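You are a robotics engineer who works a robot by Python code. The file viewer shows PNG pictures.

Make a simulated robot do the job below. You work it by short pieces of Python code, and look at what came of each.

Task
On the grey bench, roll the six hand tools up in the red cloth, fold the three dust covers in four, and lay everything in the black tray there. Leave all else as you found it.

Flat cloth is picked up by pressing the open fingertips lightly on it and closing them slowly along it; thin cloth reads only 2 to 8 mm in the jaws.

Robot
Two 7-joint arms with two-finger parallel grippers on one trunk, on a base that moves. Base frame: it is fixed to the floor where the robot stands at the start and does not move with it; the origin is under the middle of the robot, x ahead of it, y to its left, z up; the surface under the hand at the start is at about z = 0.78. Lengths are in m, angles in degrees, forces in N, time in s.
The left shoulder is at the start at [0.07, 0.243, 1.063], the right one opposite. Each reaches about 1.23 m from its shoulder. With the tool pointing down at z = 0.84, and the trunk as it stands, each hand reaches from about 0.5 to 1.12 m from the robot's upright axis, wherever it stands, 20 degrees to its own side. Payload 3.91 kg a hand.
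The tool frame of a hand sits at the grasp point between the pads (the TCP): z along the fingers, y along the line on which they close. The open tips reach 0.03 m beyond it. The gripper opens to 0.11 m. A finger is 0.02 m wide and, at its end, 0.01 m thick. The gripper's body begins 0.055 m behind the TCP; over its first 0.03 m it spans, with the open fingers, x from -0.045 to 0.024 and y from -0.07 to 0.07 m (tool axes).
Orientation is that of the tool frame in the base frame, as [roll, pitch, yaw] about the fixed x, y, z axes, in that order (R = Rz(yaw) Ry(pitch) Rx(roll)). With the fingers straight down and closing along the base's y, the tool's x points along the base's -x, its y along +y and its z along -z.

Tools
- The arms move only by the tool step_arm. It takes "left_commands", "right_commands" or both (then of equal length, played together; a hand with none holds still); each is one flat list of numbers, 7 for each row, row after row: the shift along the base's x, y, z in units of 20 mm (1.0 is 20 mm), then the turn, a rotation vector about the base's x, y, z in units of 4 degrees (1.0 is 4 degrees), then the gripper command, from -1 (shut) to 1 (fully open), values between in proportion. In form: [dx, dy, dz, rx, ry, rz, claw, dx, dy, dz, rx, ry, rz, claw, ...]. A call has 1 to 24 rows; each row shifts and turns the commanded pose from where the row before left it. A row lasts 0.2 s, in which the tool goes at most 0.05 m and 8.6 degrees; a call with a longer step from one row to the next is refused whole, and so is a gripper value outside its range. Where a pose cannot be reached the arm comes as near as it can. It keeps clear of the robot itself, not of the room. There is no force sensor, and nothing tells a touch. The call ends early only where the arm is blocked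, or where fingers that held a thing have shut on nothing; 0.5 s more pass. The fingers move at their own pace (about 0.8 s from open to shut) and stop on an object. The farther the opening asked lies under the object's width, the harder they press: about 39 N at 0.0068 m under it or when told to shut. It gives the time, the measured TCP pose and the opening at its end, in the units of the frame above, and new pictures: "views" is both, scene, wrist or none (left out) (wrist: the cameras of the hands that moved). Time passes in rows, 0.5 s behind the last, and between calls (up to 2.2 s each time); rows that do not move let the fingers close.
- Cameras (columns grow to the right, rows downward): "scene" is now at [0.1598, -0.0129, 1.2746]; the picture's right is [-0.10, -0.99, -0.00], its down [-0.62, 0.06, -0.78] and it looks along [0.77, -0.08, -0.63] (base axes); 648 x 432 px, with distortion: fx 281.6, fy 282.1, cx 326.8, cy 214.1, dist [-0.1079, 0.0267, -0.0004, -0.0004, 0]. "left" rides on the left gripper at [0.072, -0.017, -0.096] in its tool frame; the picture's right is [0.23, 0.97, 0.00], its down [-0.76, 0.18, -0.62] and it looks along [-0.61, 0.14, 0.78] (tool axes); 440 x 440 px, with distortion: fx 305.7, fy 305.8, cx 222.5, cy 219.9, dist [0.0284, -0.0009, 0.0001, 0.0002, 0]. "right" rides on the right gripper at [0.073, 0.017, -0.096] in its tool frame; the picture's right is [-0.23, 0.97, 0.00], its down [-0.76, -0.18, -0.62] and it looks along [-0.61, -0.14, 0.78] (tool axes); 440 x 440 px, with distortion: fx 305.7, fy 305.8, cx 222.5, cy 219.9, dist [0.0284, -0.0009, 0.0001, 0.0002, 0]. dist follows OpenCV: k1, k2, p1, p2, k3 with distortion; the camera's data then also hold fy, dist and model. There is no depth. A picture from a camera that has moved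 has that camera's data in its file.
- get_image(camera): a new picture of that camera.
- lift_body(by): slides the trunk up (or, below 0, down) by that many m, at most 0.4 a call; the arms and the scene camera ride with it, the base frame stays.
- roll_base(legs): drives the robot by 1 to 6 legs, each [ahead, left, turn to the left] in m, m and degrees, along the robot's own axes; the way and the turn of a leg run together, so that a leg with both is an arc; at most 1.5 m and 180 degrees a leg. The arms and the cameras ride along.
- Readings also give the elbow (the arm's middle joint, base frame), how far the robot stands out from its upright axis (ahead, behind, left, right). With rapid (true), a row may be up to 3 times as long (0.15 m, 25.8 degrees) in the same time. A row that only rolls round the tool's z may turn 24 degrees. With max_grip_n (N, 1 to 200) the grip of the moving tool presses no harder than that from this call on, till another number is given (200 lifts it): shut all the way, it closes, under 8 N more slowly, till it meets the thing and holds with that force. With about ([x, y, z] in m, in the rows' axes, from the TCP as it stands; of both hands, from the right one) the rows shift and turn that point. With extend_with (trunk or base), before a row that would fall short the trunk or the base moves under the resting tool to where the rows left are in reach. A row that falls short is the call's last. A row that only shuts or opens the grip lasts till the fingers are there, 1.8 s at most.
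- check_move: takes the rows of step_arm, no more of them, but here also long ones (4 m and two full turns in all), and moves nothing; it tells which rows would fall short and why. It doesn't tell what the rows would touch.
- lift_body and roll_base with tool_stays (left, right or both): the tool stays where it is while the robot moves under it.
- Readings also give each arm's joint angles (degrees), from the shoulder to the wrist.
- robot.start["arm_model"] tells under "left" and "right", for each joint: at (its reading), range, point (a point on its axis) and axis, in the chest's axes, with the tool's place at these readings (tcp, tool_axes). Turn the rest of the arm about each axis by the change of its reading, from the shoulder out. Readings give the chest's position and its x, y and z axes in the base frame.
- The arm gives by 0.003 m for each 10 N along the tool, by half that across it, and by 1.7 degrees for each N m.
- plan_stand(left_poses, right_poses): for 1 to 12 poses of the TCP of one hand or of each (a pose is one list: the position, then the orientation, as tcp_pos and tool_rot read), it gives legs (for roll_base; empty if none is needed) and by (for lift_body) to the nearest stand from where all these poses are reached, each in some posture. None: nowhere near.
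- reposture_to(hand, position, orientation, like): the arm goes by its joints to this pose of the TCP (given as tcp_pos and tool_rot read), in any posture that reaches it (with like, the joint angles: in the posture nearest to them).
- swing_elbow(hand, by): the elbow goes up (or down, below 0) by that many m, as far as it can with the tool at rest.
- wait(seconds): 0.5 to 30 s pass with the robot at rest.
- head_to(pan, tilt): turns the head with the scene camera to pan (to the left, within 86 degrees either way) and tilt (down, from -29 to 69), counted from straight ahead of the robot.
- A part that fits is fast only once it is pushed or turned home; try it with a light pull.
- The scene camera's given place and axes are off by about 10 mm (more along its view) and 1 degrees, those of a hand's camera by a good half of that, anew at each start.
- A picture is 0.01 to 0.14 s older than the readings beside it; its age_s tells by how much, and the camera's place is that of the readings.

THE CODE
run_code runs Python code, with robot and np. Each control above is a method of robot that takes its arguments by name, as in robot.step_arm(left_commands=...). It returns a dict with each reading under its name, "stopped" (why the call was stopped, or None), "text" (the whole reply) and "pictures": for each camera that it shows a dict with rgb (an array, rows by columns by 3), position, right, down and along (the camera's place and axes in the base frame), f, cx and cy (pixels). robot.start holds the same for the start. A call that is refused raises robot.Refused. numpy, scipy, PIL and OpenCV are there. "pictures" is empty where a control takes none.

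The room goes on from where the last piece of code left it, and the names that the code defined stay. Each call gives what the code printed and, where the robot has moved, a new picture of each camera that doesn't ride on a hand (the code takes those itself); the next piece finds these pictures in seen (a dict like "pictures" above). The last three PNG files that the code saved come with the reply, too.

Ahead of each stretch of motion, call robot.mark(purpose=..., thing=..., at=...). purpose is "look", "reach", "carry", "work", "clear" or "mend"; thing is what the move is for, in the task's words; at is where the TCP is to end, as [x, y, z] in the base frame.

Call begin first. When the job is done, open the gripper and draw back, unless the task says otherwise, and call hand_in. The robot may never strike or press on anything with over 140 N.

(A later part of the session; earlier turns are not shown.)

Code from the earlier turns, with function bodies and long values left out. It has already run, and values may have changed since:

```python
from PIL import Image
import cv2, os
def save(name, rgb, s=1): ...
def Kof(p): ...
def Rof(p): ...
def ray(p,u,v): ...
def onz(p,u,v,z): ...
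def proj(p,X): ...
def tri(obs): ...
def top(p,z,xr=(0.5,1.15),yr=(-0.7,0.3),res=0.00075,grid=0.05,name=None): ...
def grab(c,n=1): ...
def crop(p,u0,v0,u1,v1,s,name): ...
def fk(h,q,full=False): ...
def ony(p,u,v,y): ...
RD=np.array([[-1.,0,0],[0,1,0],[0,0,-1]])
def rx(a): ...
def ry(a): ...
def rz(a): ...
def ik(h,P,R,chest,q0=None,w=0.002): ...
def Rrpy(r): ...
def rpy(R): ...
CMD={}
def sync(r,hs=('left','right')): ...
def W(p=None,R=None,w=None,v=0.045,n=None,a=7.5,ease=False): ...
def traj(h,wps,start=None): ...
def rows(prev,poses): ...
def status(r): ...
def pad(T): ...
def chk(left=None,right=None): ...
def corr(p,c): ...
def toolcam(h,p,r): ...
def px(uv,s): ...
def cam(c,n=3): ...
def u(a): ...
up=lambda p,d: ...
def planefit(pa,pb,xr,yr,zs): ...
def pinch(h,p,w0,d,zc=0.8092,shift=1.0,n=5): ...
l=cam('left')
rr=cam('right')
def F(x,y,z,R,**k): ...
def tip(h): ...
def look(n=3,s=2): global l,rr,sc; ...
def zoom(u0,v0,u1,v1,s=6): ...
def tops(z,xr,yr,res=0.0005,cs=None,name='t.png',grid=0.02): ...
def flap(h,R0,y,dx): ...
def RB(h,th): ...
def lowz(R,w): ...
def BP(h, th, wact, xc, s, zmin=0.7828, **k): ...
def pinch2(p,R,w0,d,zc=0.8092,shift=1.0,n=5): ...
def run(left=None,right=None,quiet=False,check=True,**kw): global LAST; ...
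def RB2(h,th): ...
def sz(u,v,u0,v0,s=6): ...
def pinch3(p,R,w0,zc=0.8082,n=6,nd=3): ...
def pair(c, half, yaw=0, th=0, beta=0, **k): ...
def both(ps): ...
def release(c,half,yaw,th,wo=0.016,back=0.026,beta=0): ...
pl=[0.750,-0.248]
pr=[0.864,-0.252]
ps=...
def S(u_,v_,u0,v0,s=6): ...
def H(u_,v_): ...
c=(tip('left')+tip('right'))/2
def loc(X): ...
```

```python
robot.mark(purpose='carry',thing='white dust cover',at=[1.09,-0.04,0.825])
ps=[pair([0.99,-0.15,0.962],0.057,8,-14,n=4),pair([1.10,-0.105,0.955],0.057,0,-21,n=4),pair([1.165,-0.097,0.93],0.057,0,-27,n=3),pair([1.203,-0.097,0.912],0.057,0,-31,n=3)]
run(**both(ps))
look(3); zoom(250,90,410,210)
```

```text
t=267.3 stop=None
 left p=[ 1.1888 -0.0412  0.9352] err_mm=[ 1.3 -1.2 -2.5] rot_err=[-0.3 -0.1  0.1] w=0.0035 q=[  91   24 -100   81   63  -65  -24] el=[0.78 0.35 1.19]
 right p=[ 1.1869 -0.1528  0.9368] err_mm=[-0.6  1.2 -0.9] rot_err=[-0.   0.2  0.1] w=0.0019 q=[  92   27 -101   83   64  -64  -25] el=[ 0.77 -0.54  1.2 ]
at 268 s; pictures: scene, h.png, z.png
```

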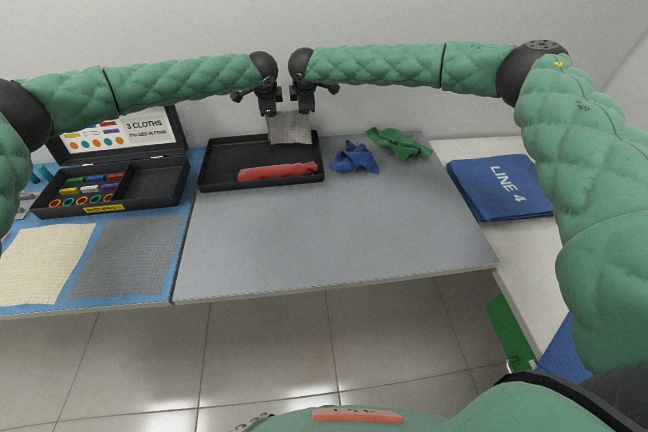

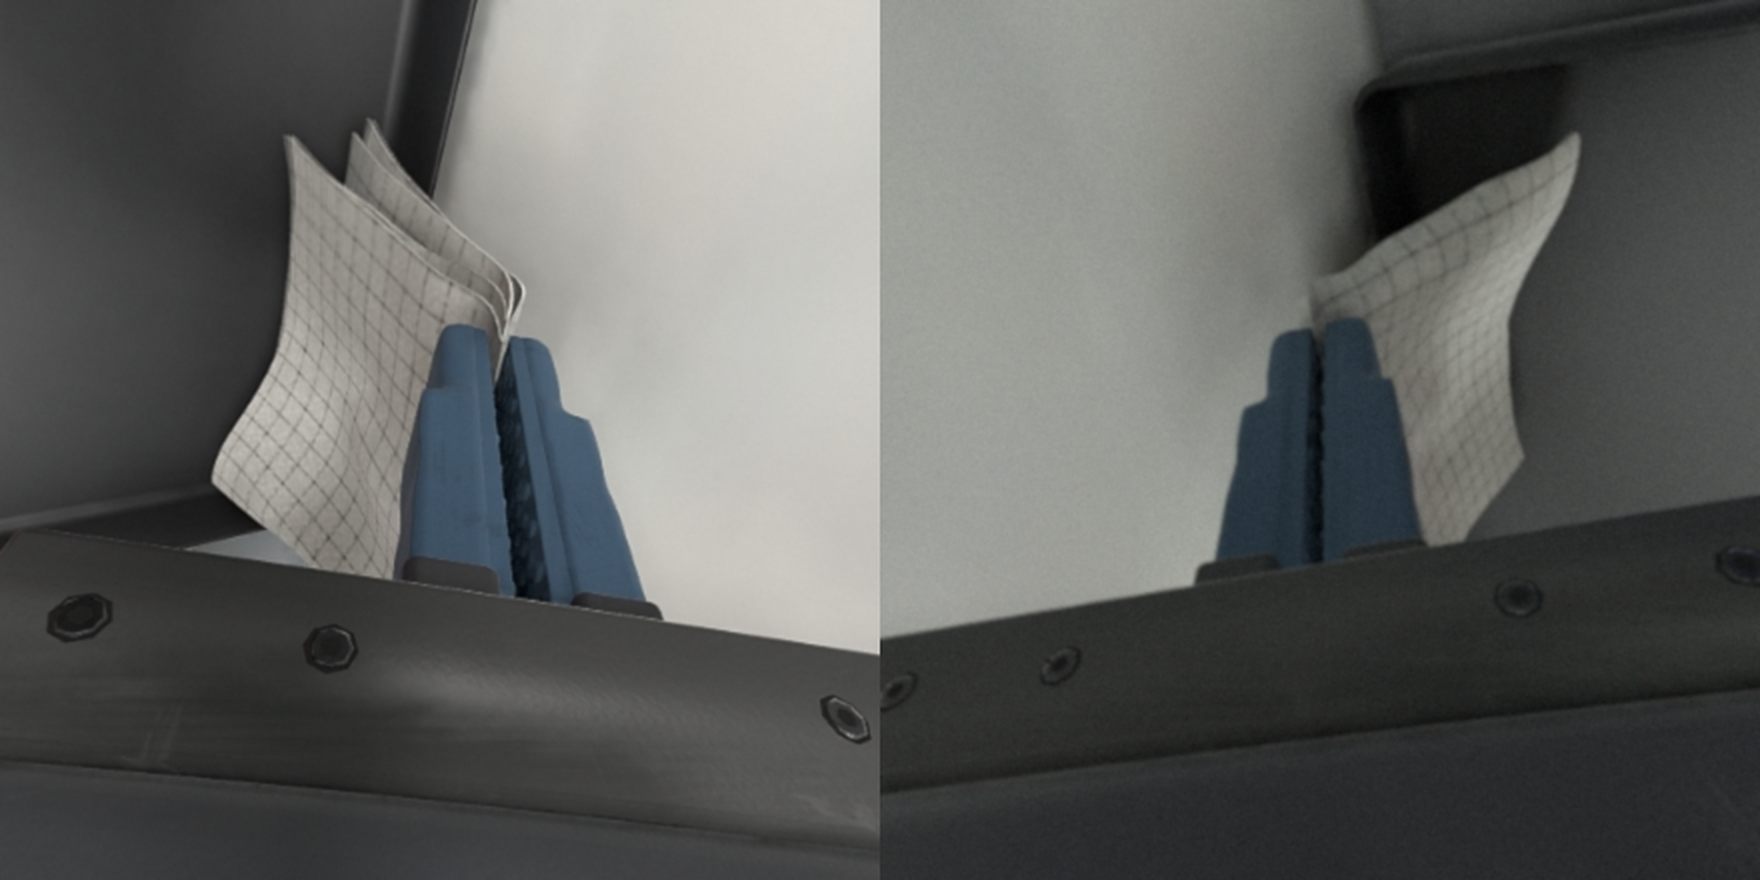

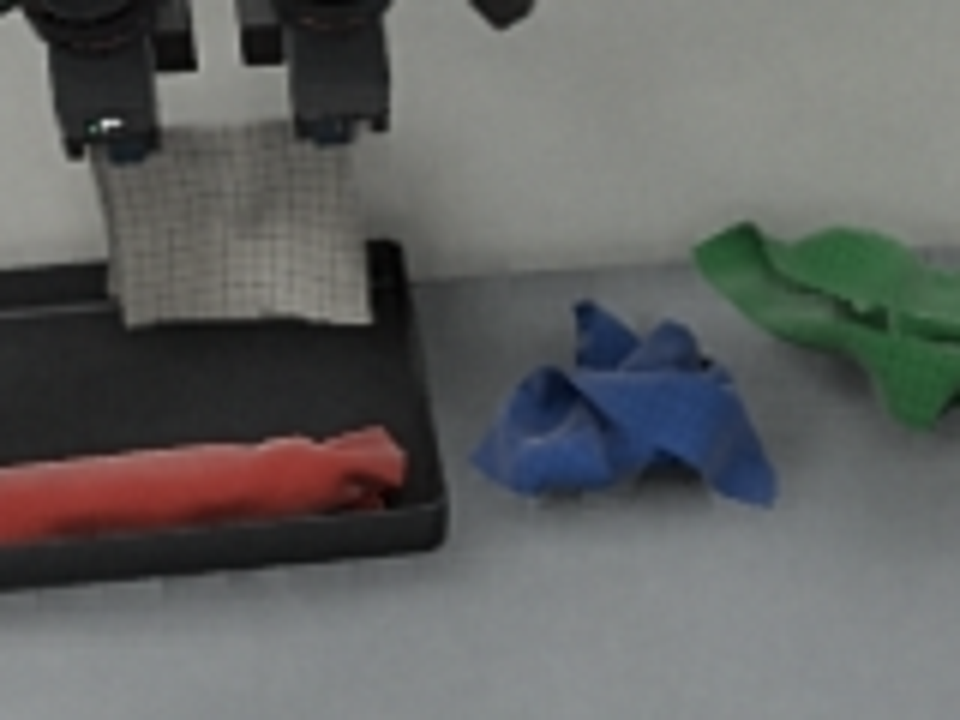

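```python
for nm,ob in [('near L',[(sc,*S(126,326,250,90)),H(288,135),H(1523,460)]),('near R',[(sc,*S(372,322,250,90)),H(213,480),H(1577,132)])]:
    X,res=tri(ob); print(nm,X.round(3),np.round(res,4))
print(tip('left'),tip('right'))
sc_keep=sc
```

```text
near L [ 1.193 -0.024  0.8  ] [0.0006 0.0004 0.0005]
near R [ 1.169 -0.168  0.802] [0.0007 0.001  0.001 ]
[ 1.203 -0.04   0.912] [ 1.203 -0.154  0.912]
at 268 s; pictures: none, as the robot has not moved
```

```python
ps=[pair([1.200,-0.097,0.896],0.057,0,-34,n=2),pair([1.172,-0.097,0.893],0.057,0,-36,n=2),pair([1.14,-0.097,0.885],0.057,0,-38,n=2),pair([1.118,-0.097,0.866],0.057,0,-38,n=2)]
run(**both(ps))
look(3); zoom(250,90,410,210)
```

```text
t=270.4 stop=None
 left p=[ 1.1003 -0.0408  0.8879] err_mm=[ 0.8 -0.8 -1.7] rot_err=[ 0.   0.1 -0.2] w=0.0035 q=[  89   29 -103   97   48  -66   -9] el=[0.76 0.4  1.16]
 right p=[ 1.0983 -0.1531  0.8892] err_mm=[-1.2  0.9 -0.4] rot_err=[0.1 0.3 0.1] w=0.0019 q=[  90   33 -104   99   48  -65  -10] el=[ 0.74 -0.58  1.17]
at 270 s; pictures: scene, h.png, z.png
```

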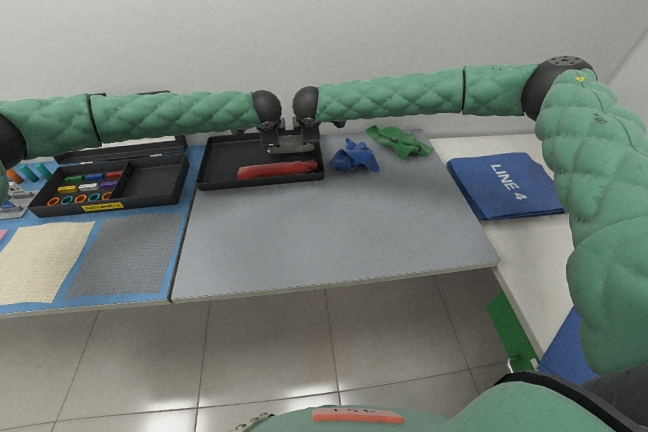

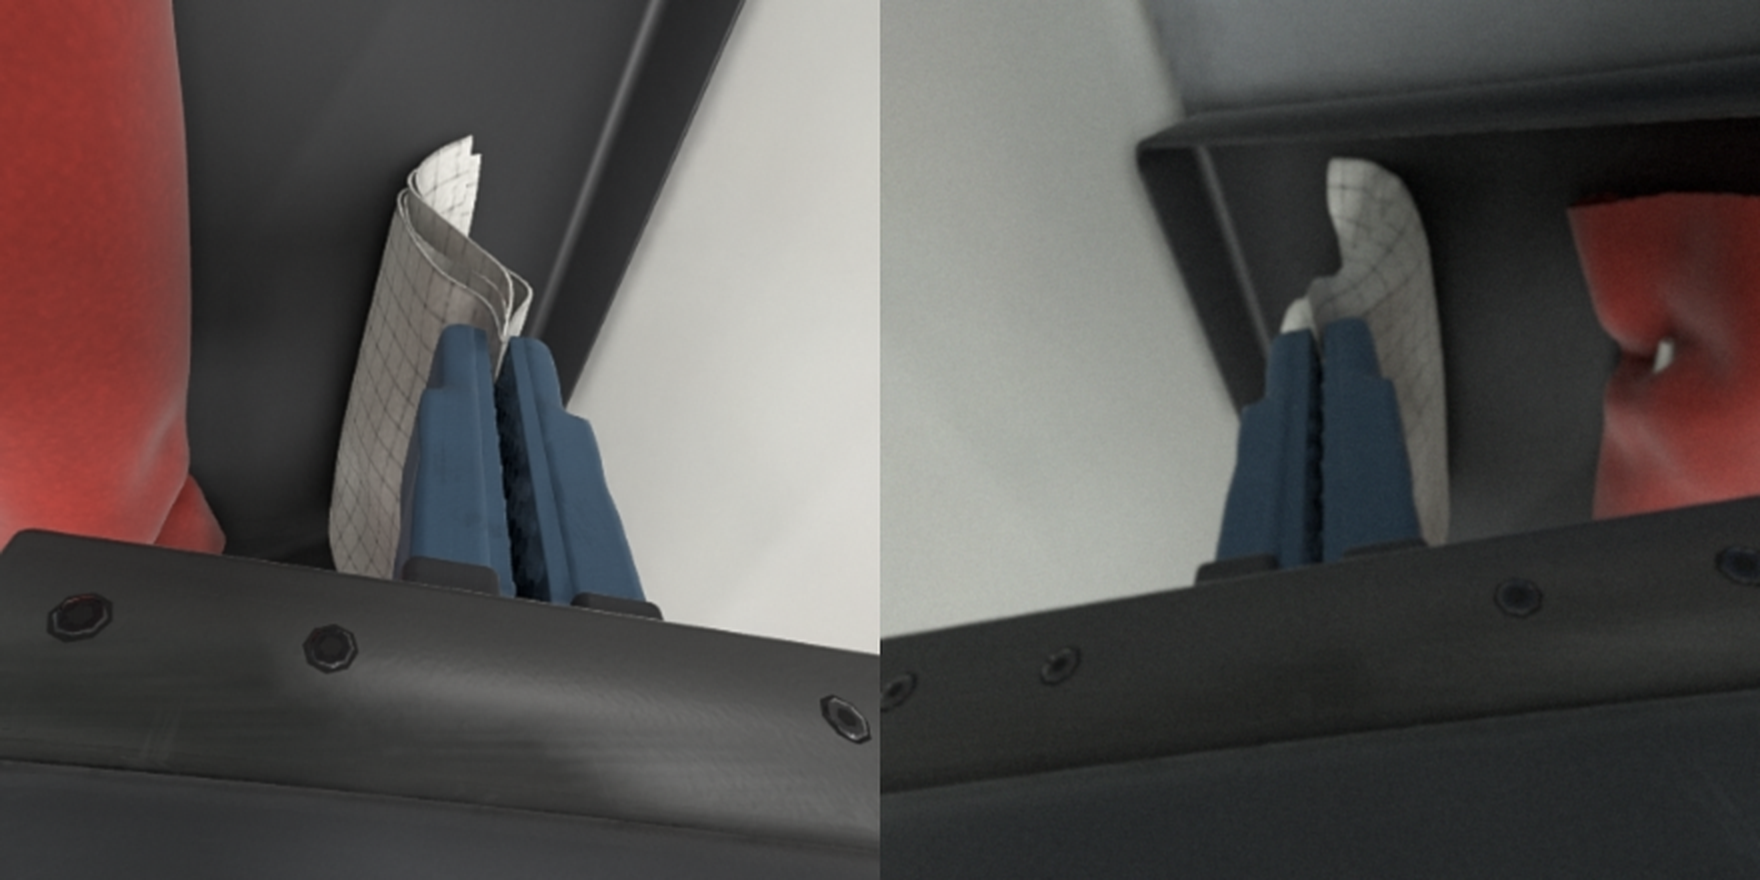

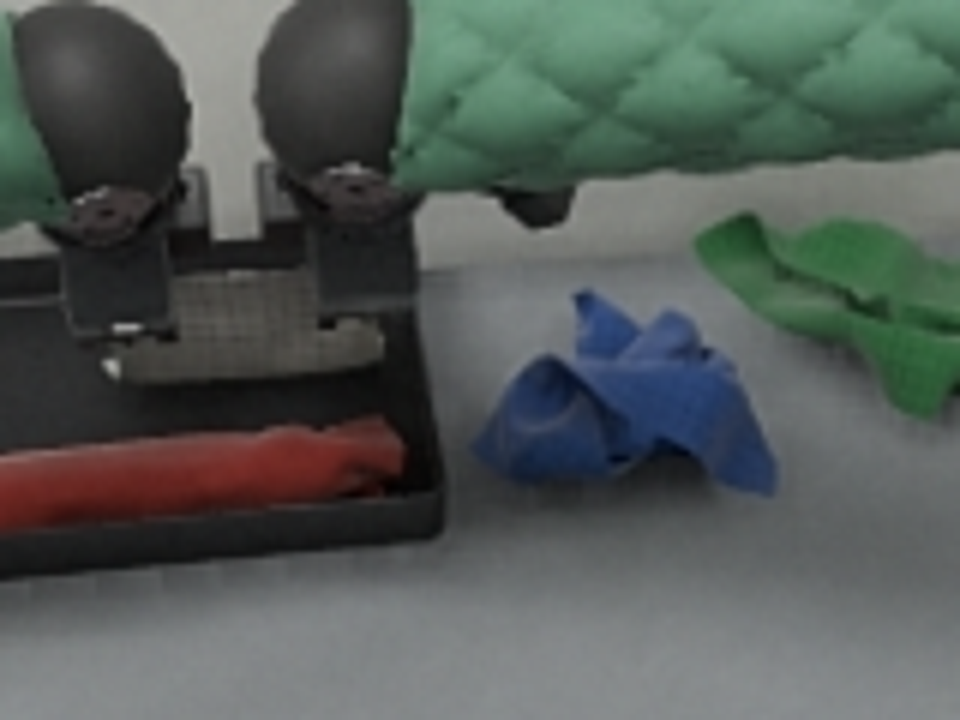

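```python
for nm,p in [('L end a',H(472,136)),('L end b',H(481,155)),('R end',H(1330,160)),('R far',H(1285,312)),('roll rear L',H(190,300)),('roll rear R',H(1570,210))]:
    print(nm,onz(*p,0.788).round(3),onz(*p,0.80).round(3))
tops(0.788,(1.0,1.26),(-0.22,0.04),res=0.0004,cs=[l,rr])
```

```text
L end a [ 1.167 -0.011  0.788] [ 1.156 -0.008  0.8  ]
L end b [ 1.173 -0.017  0.788] [ 1.161 -0.013  0.8  ]
R end [ 1.168 -0.175  0.788] [ 1.157 -0.179  0.8  ]
R far [ 1.213 -0.111  0.788] [ 1.2   -0.119  0.8  ]
roll rear L [ 1.076 -0.059  0.788] [ 1.072 -0.052  0.8  ]
roll rear R [ 1.086 -0.159  0.788] [ 1.082 -0.164  0.8  ]
at 270 s; pictures: t.png
```

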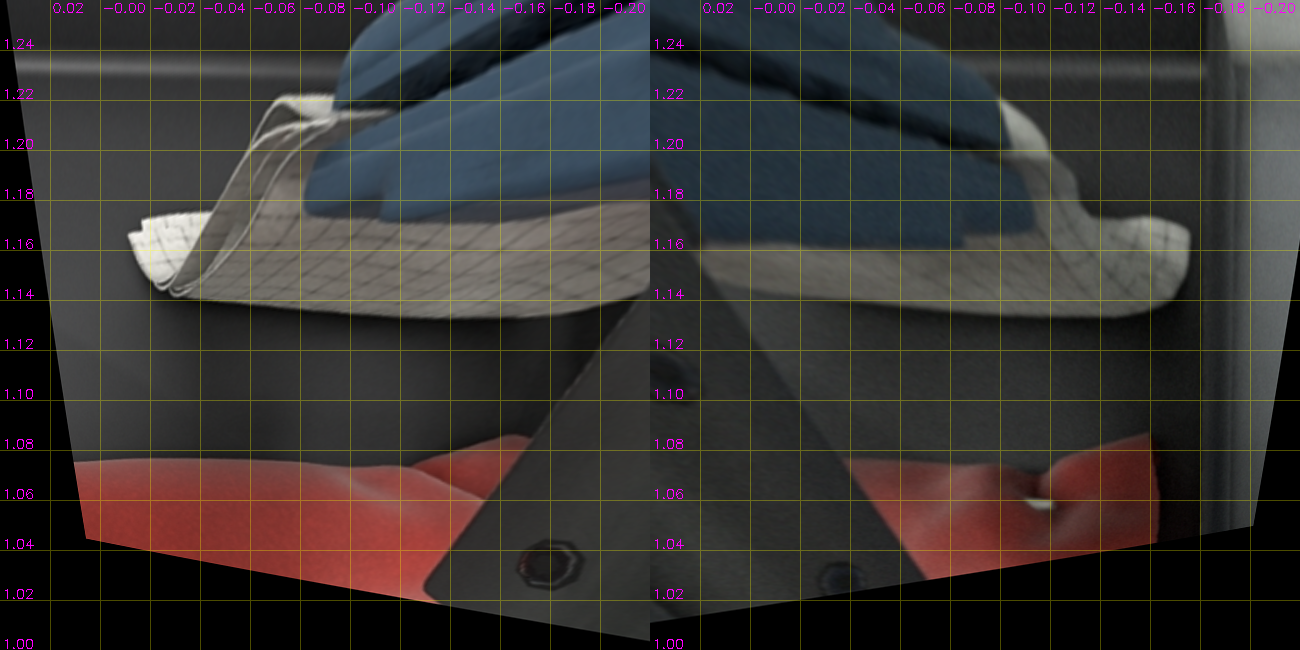

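```python
ps=[pair([1.096,-0.097,0.845],0.057,0,-40,n=2),pair([1.078,-0.097,0.827],0.057,0,-43,n=2),pair([1.094,-0.097,0.812],0.057,0,-42,n=2),pair([1.110,-0.097,0.804],0.057,0,-40,n=2)]
run(**both(ps))
look(3); zoom(250,90,410,210)
```

```text
t=272.6 stop=None
 left p=[ 1.0909 -0.0413  0.825 ] err_mm=[ 0.2 -1.3 -2. ] rot_err=[ 0.1 -0.2 -0. ] w=0.0035 q=[  85   29 -105   97   40  -64   -4] el=[0.76 0.39 1.13]
 right p=[ 1.0895 -0.1529  0.8271] err_mm=[-1.2  1.1  0.1] rot_err=[ 0.1 -0.2  0.2] w=0.0019 q=[  85   32 -106   98   40  -62   -5] el=[ 0.74 -0.58  1.14]
at 273 s; pictures: scene, h.png, z.png
```

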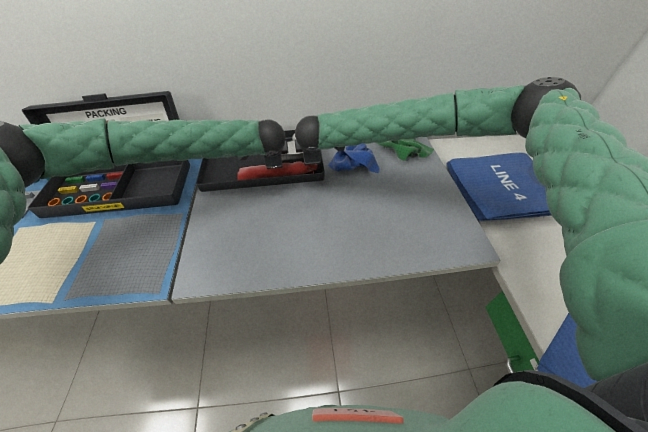

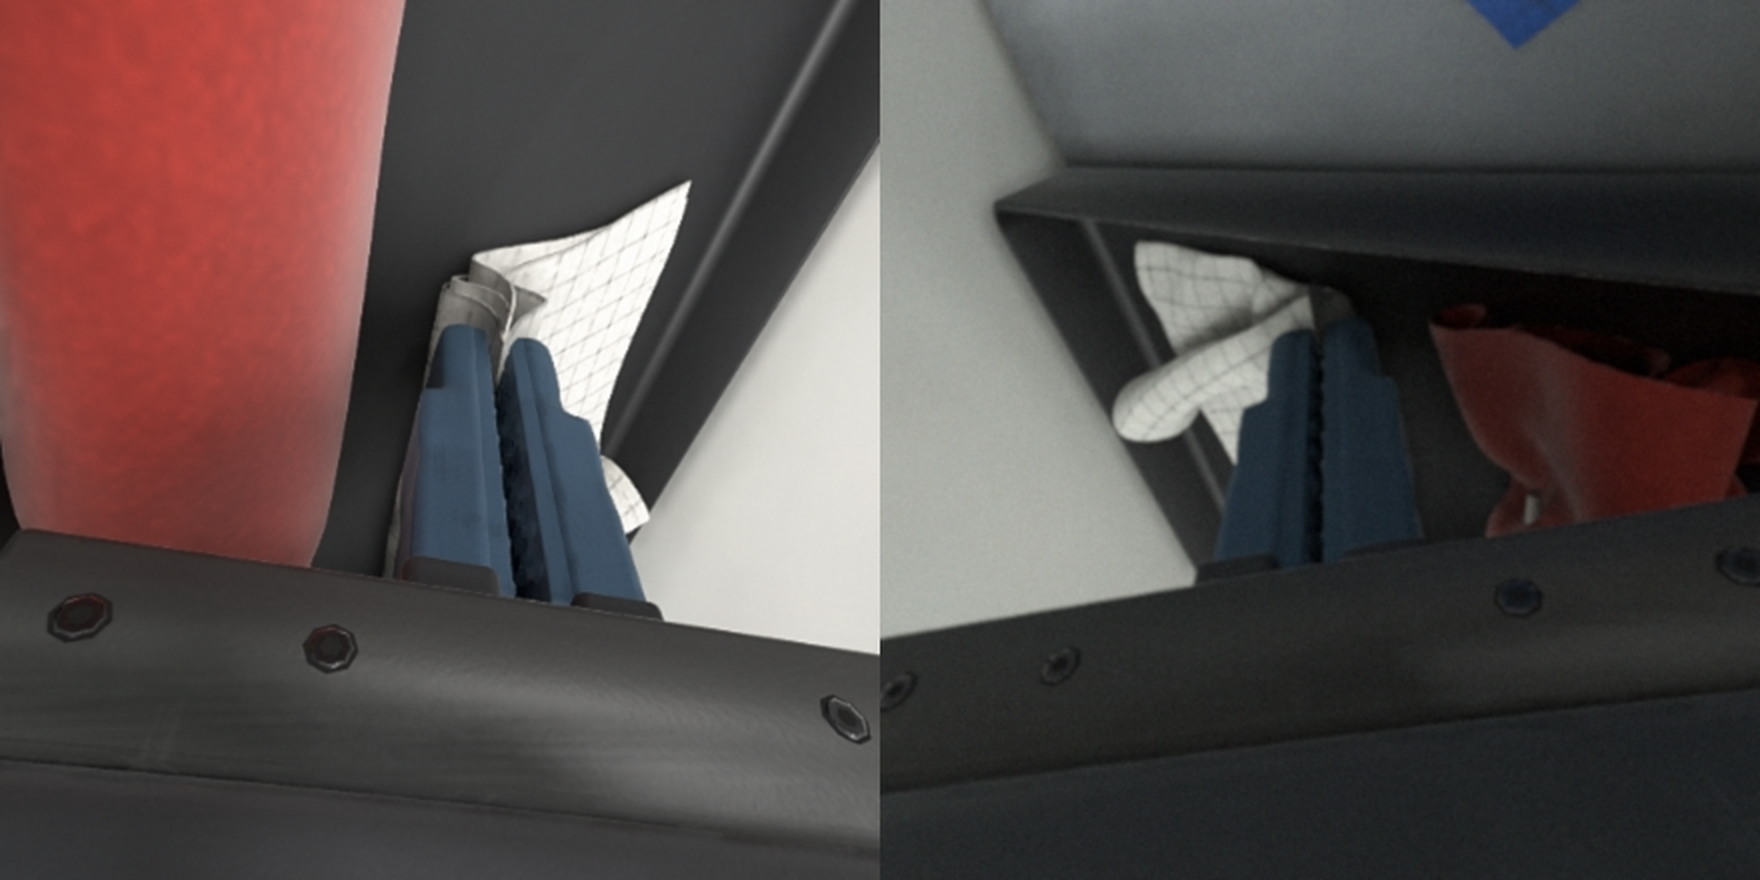

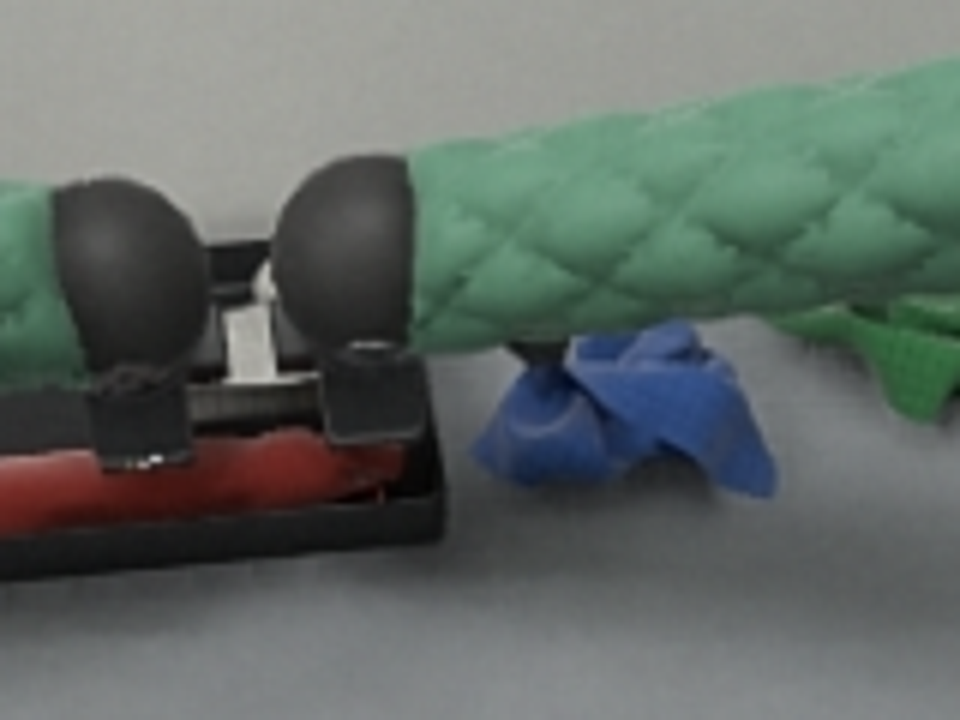

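```python
X,res=tri([H(1118,420),H(648,517)]); print(X,res)
X,res=tri([H(1125,400),(sc,*S(262,275,250,90))]); print(X,res)
for nm,p in [('L end',H(690,182)),('R end',H(1138,243))]:
    print(nm,onz(*p,0.788).round(3),onz(*p,0.795).round(3))
tops(0.79,(1.04,1.26),(-0.20,0.02),res=0.0003,cs=[l,rr])
crop(rr,90,90,290,290,5,'z.png')
```

```text
[ 1.20558604 -0.11824183  0.82451842] [np.float64(0.0007326721420692878), np.float64(0.0007326721420693435)]
[ 1.22500938 -0.10879359  0.80519268] [np.float64(0.005464253765488505), np.float64(0.005464253765488264)]
L end [ 1.195 -0.005  0.788] [ 1.181 -0.002  0.795]
R end [ 1.203 -0.169  0.788] [ 1.19  -0.174  0.795]
at 273 s; pictures: t.png, z.png
```

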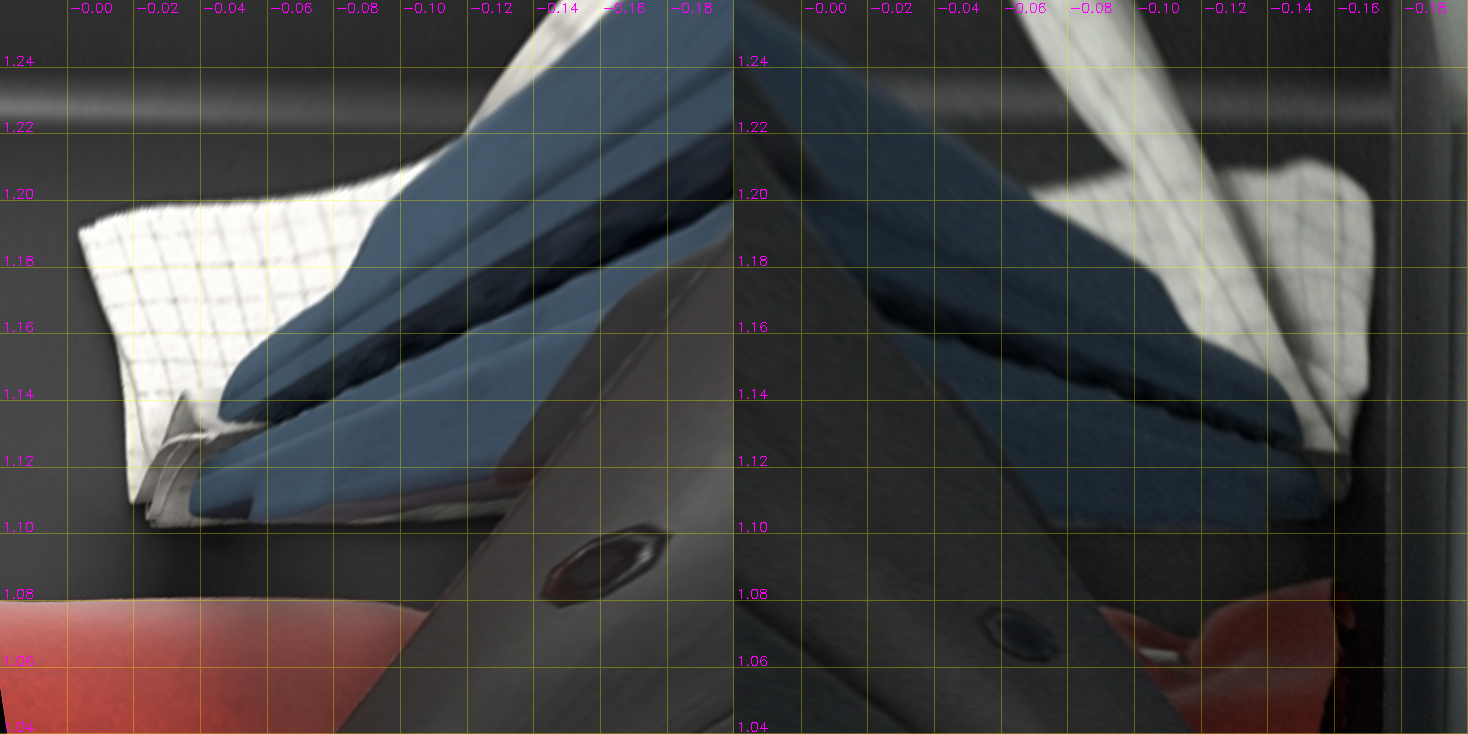

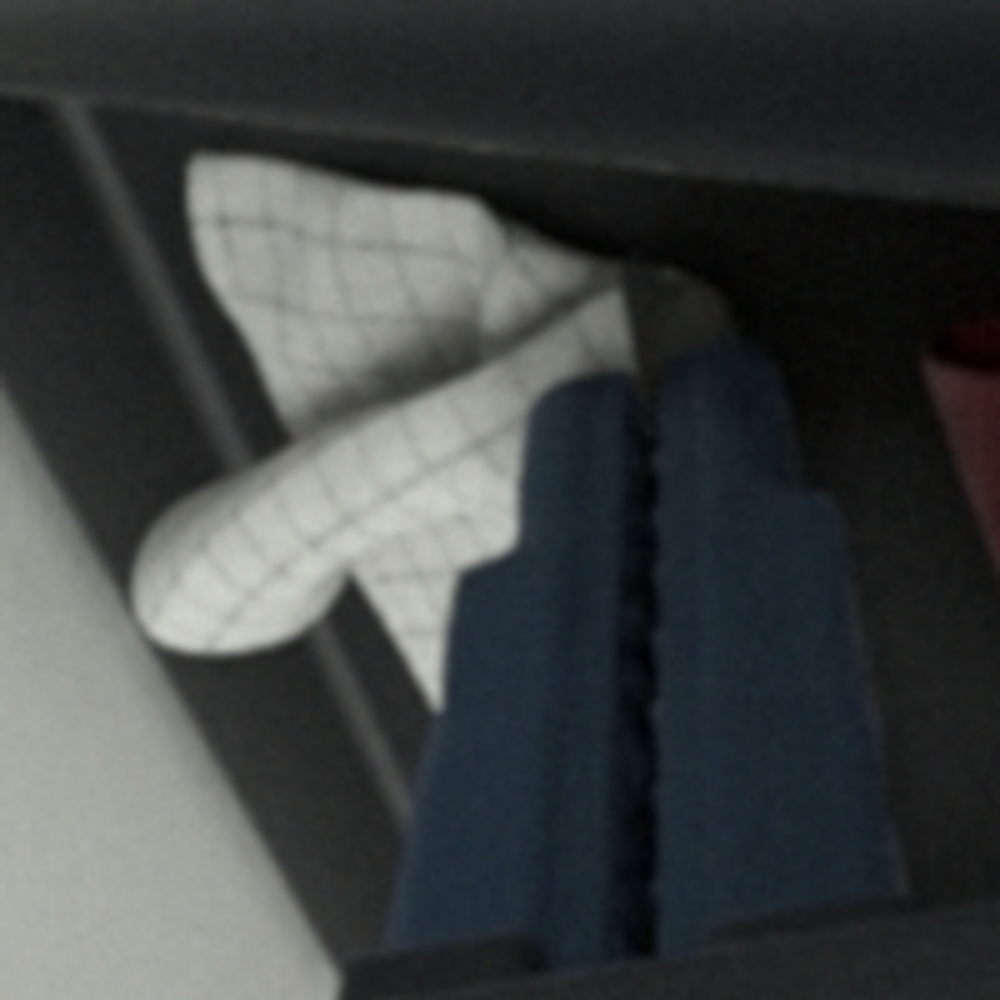

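```python
robot.mark(purpose='clear',thing='white dust cover',at=[1.05,-0.04,0.89])
c1=[1.095,-0.097,0.806]
ps=[pair(c1,0.057,0,-40,n=2)]+release(c1,0.057,0,-40,wo=0.016,back=0.026)+[pair([1.075,-0.097,0.875],0.062,0,-25,n=3)]
run(**both(ps))
look(3); tops(0.792,(1.04,1.26),(-0.20,0.02),res=0.0003,cs=[l,rr])
```

```text
t=275.4 stop=None
 left p=[ 1.0629 -0.0362  0.9005] err_mm=[ 0.6 -1.2 -1.7] rot_err=[-0.4  0.1 -0.4] w=0.0157 q=[  90   30 -101   98   64  -70  -16] el=[0.75 0.41 1.18]
 right p=[ 1.0612 -0.1574  0.9017] err_mm=[-1.1  1.6 -0.5] rot_err=[-0.1  0.2  0.3] w=0.0157 q=[  91   34 -102  100   64  -69  -17] el=[ 0.74 -0.59  1.19]
at 275 s; pictures: scene, h.png, t.png
```

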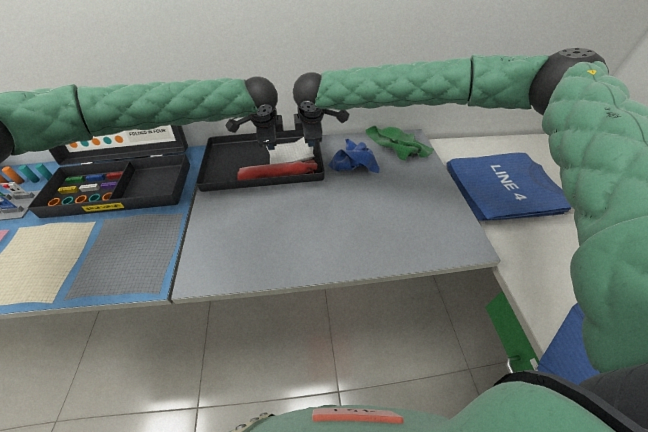

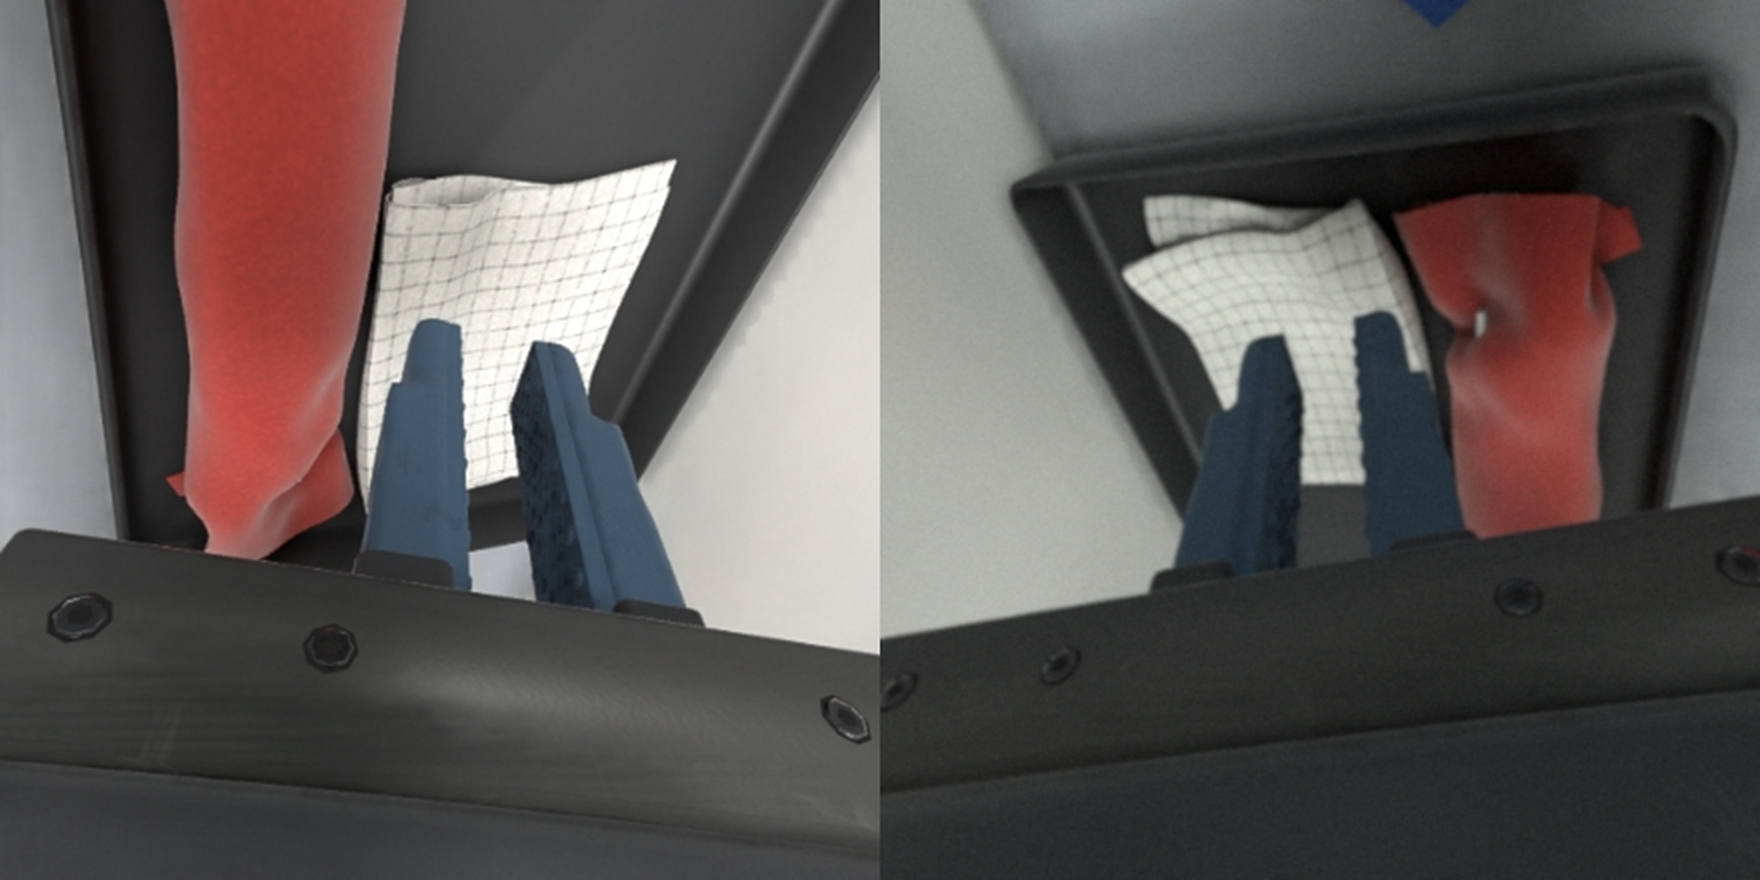

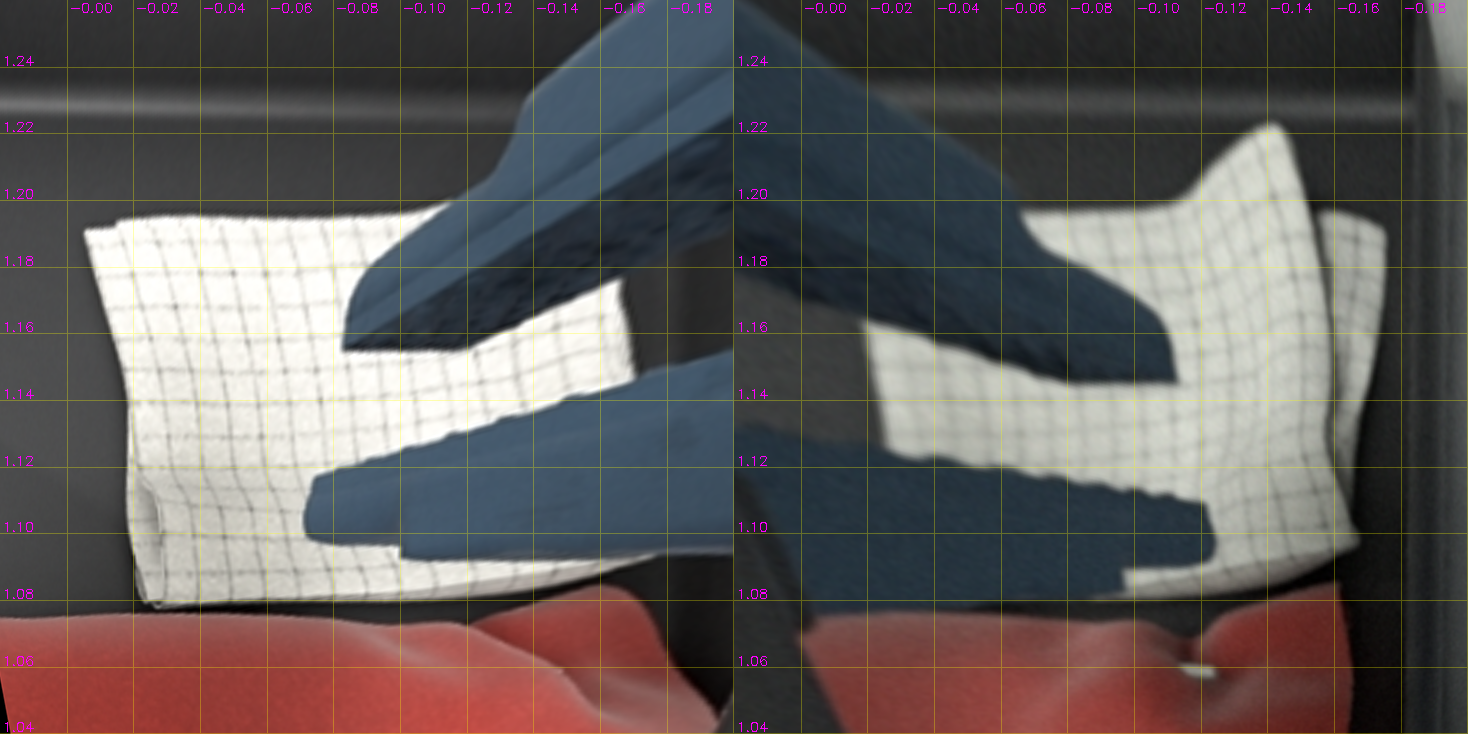

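```python
sc=cam('scene',10)
crop(sc,322,120,438,182,12,'z.png')
crop(sc_keep,322,120,438,182,12,'z2.png')
```

```text
at 275 s; pictures: z.png, z2.png
```

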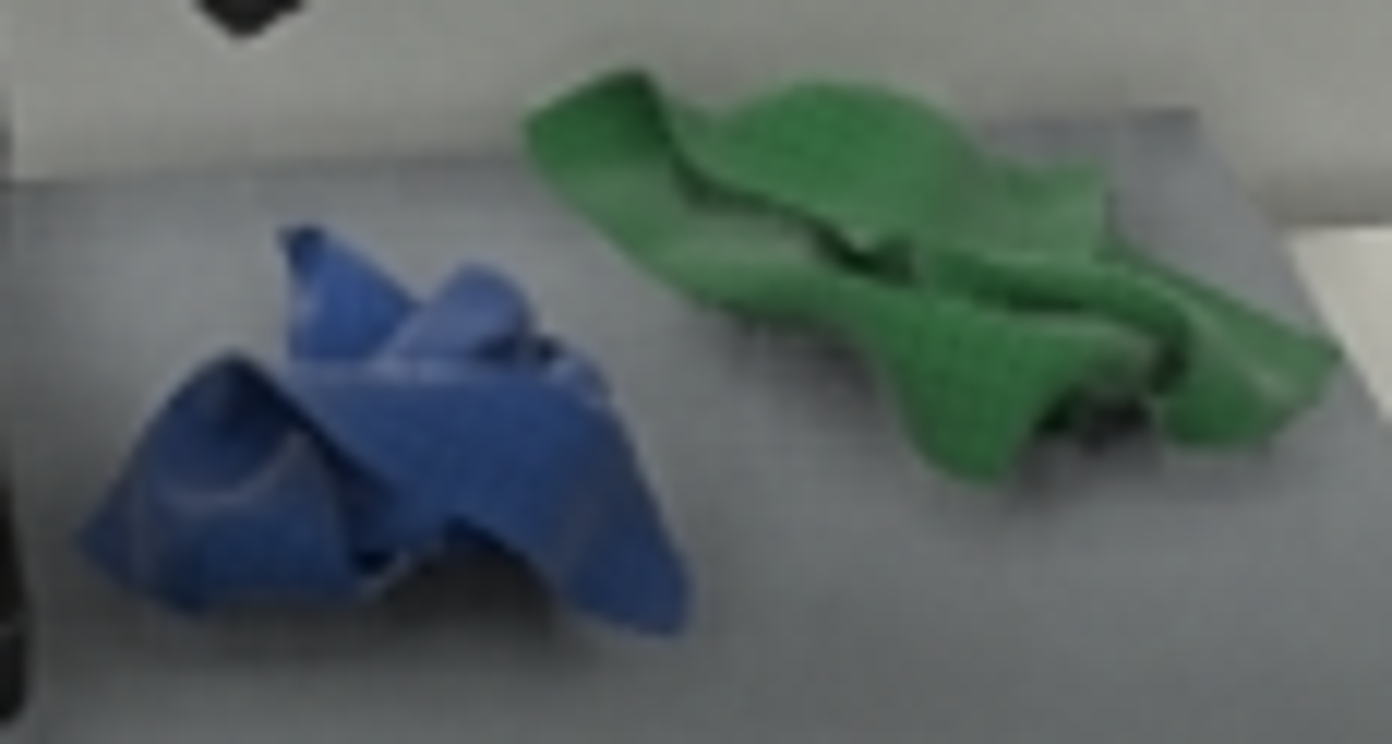

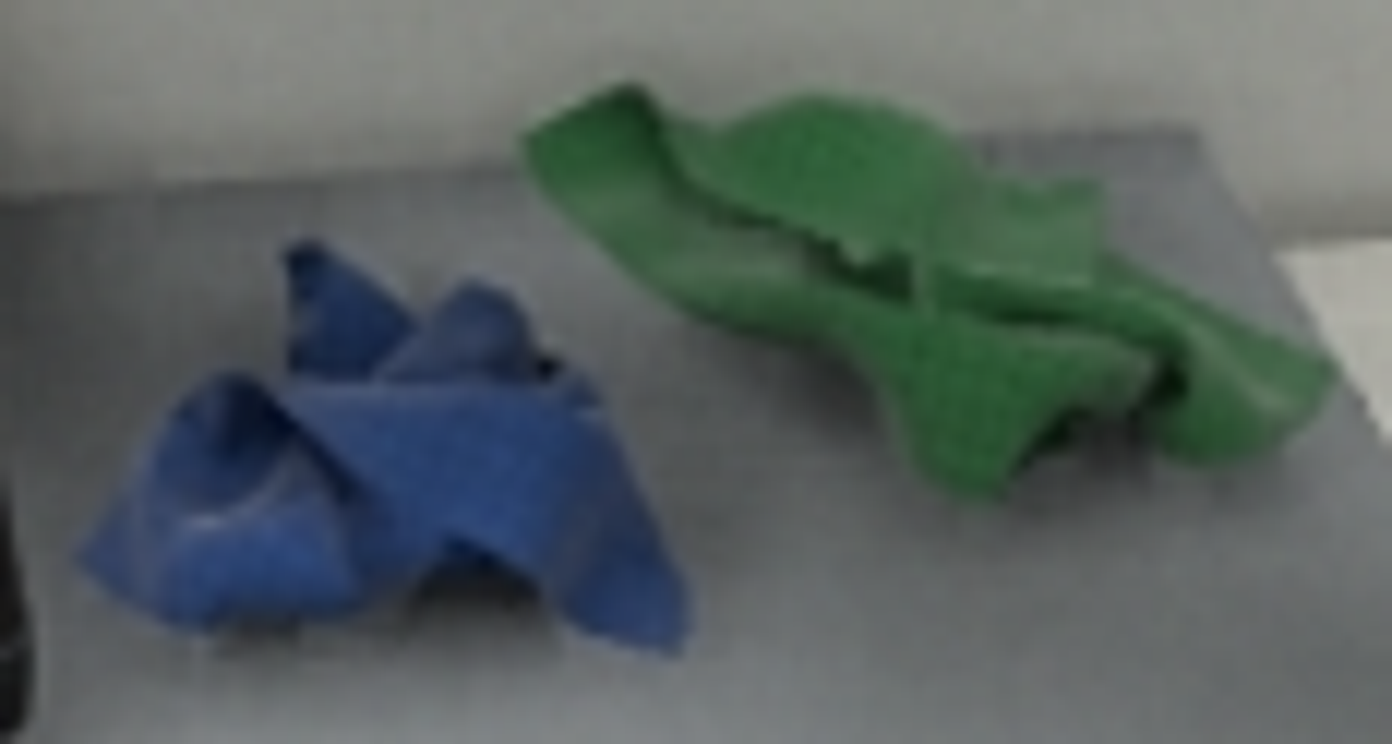

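```python
robot.mark(purpose='reach',thing='blue dust cover',at=[1.01,-0.355,0.81])
RLv=rz(-90)@RD; RRv=rz(90)@RD
L_=traj('left',[F(1.07,-0.12,0.90,ry(-10)@RLv,w=0.04,n=3),F(1.06,-0.215,0.90,RLv,w=0.06,n=4)])
R_=traj('right',[F(1.05,-0.25,0.90,ry(-10)@RRv,w=0.04,n=3),F(1.03,-0.35,0.895,RRv,w=0.06,n=4)])
run(left=L_,right=R_)
look(4)
```

```text
t=277.4 stop=None
 left p=[ 1.06   -0.2154  0.928 ] err_mm=[ 0.  -0.4 -2. ] rot_err=[-0.   0.1  0.1] w=0.0597 q=[ 90  10 -95  76  90 -84 -24] el=[0.81 0.22 1.18]
 right p=[ 1.0288 -0.3482  0.9246] err_mm=[-1.2  1.8 -0.4] rot_err=[-0.2  0.1  0.2] w=0.0597 q=[  94   47 -101   96   91  -81  -41] el=[ 0.66 -0.69  1.2 ]
at 277 s; pictures: scene, h.png
```

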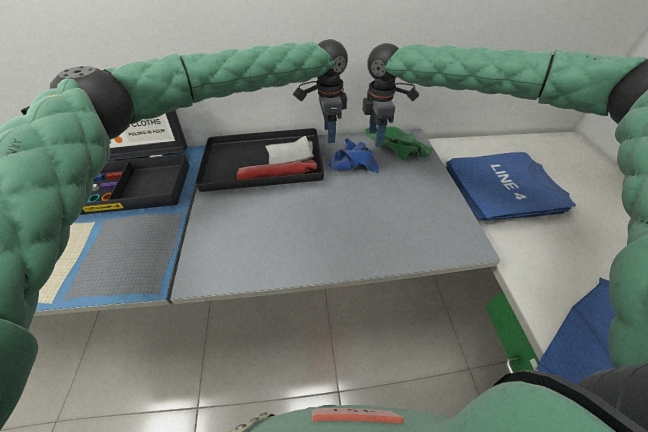

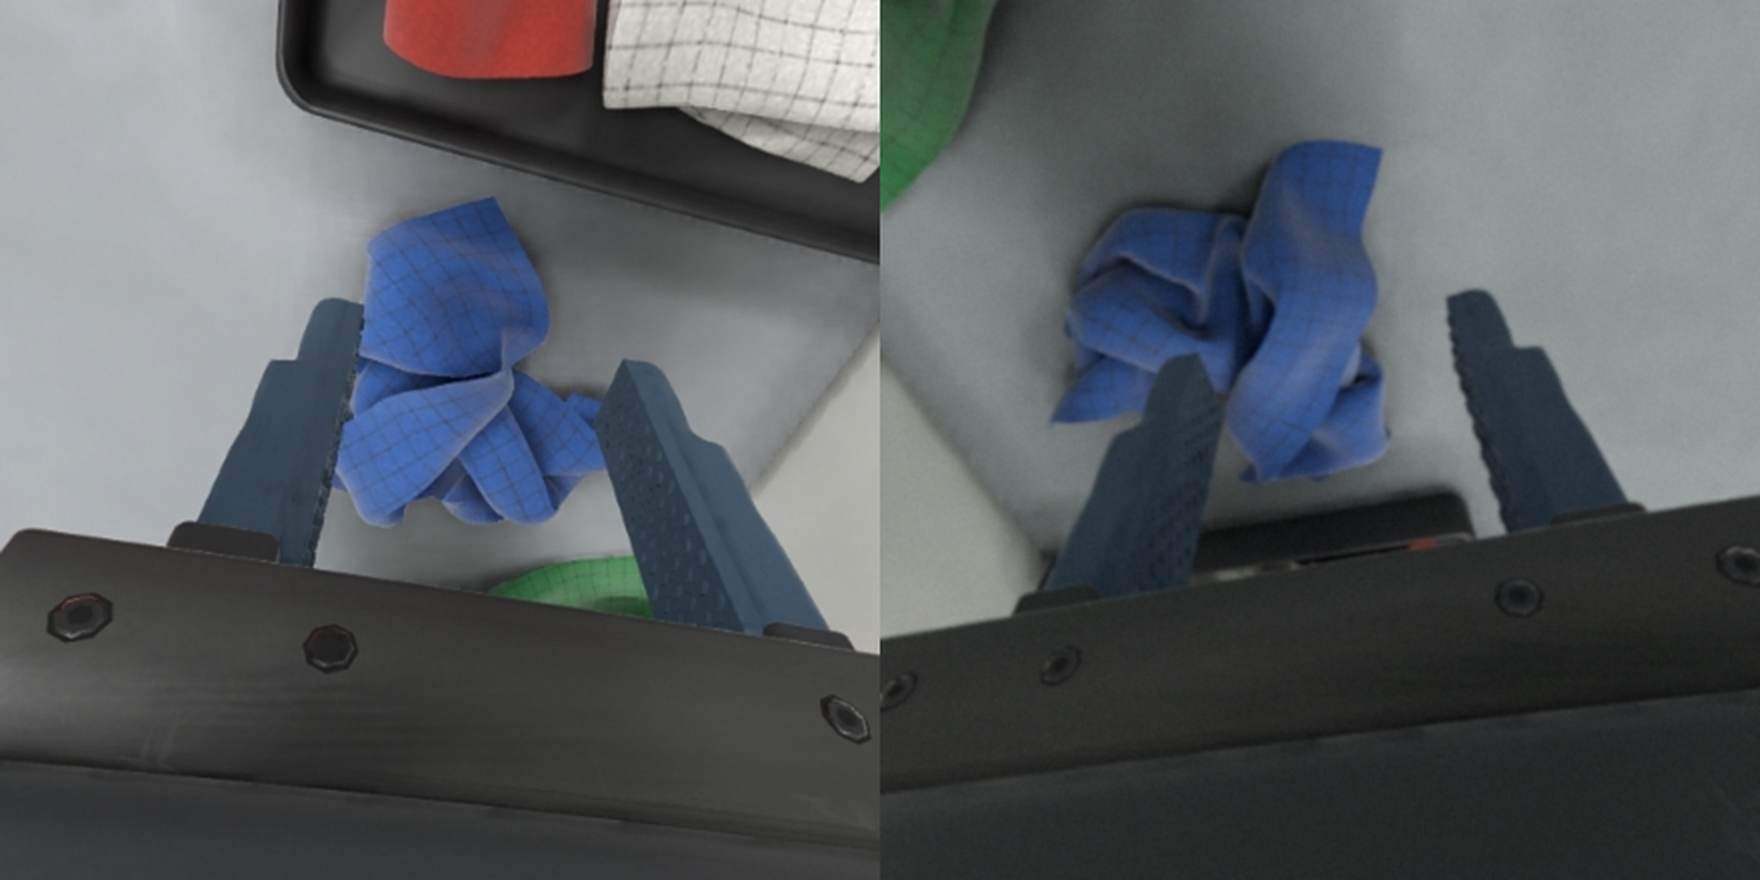

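```python
l=cam('left',8); rr=cam('right',8); sc=cam('scene',8)
def crop2(p,u0,v0,u1,v1,s,name,gam=0.8):
    a=np.asarray(p['rgb']).astype(float)[v0:v1,u0:u1]
    a=255*(a/255)**gam
    im=cv2.resize(a.astype(np.float32),None,fx=s,fy=s,interpolation=cv2.INTER_CUBIC)
    bl=cv2.GaussianBlur(im,(0,0),s*1.2); im=np.clip(im+0.9*(im-bl),0,255).astype(np.uint8)
    Image.fromarray(im).save(name)
crop2(l,150,85,320,275,6,'a.png'); crop2(rr,70,60,270,255,6,'b.png'); crop2(sc,325,130,385,180,18,'c.png')
```

```text
at 277 s; pictures: a.png, b.png, c.png
```

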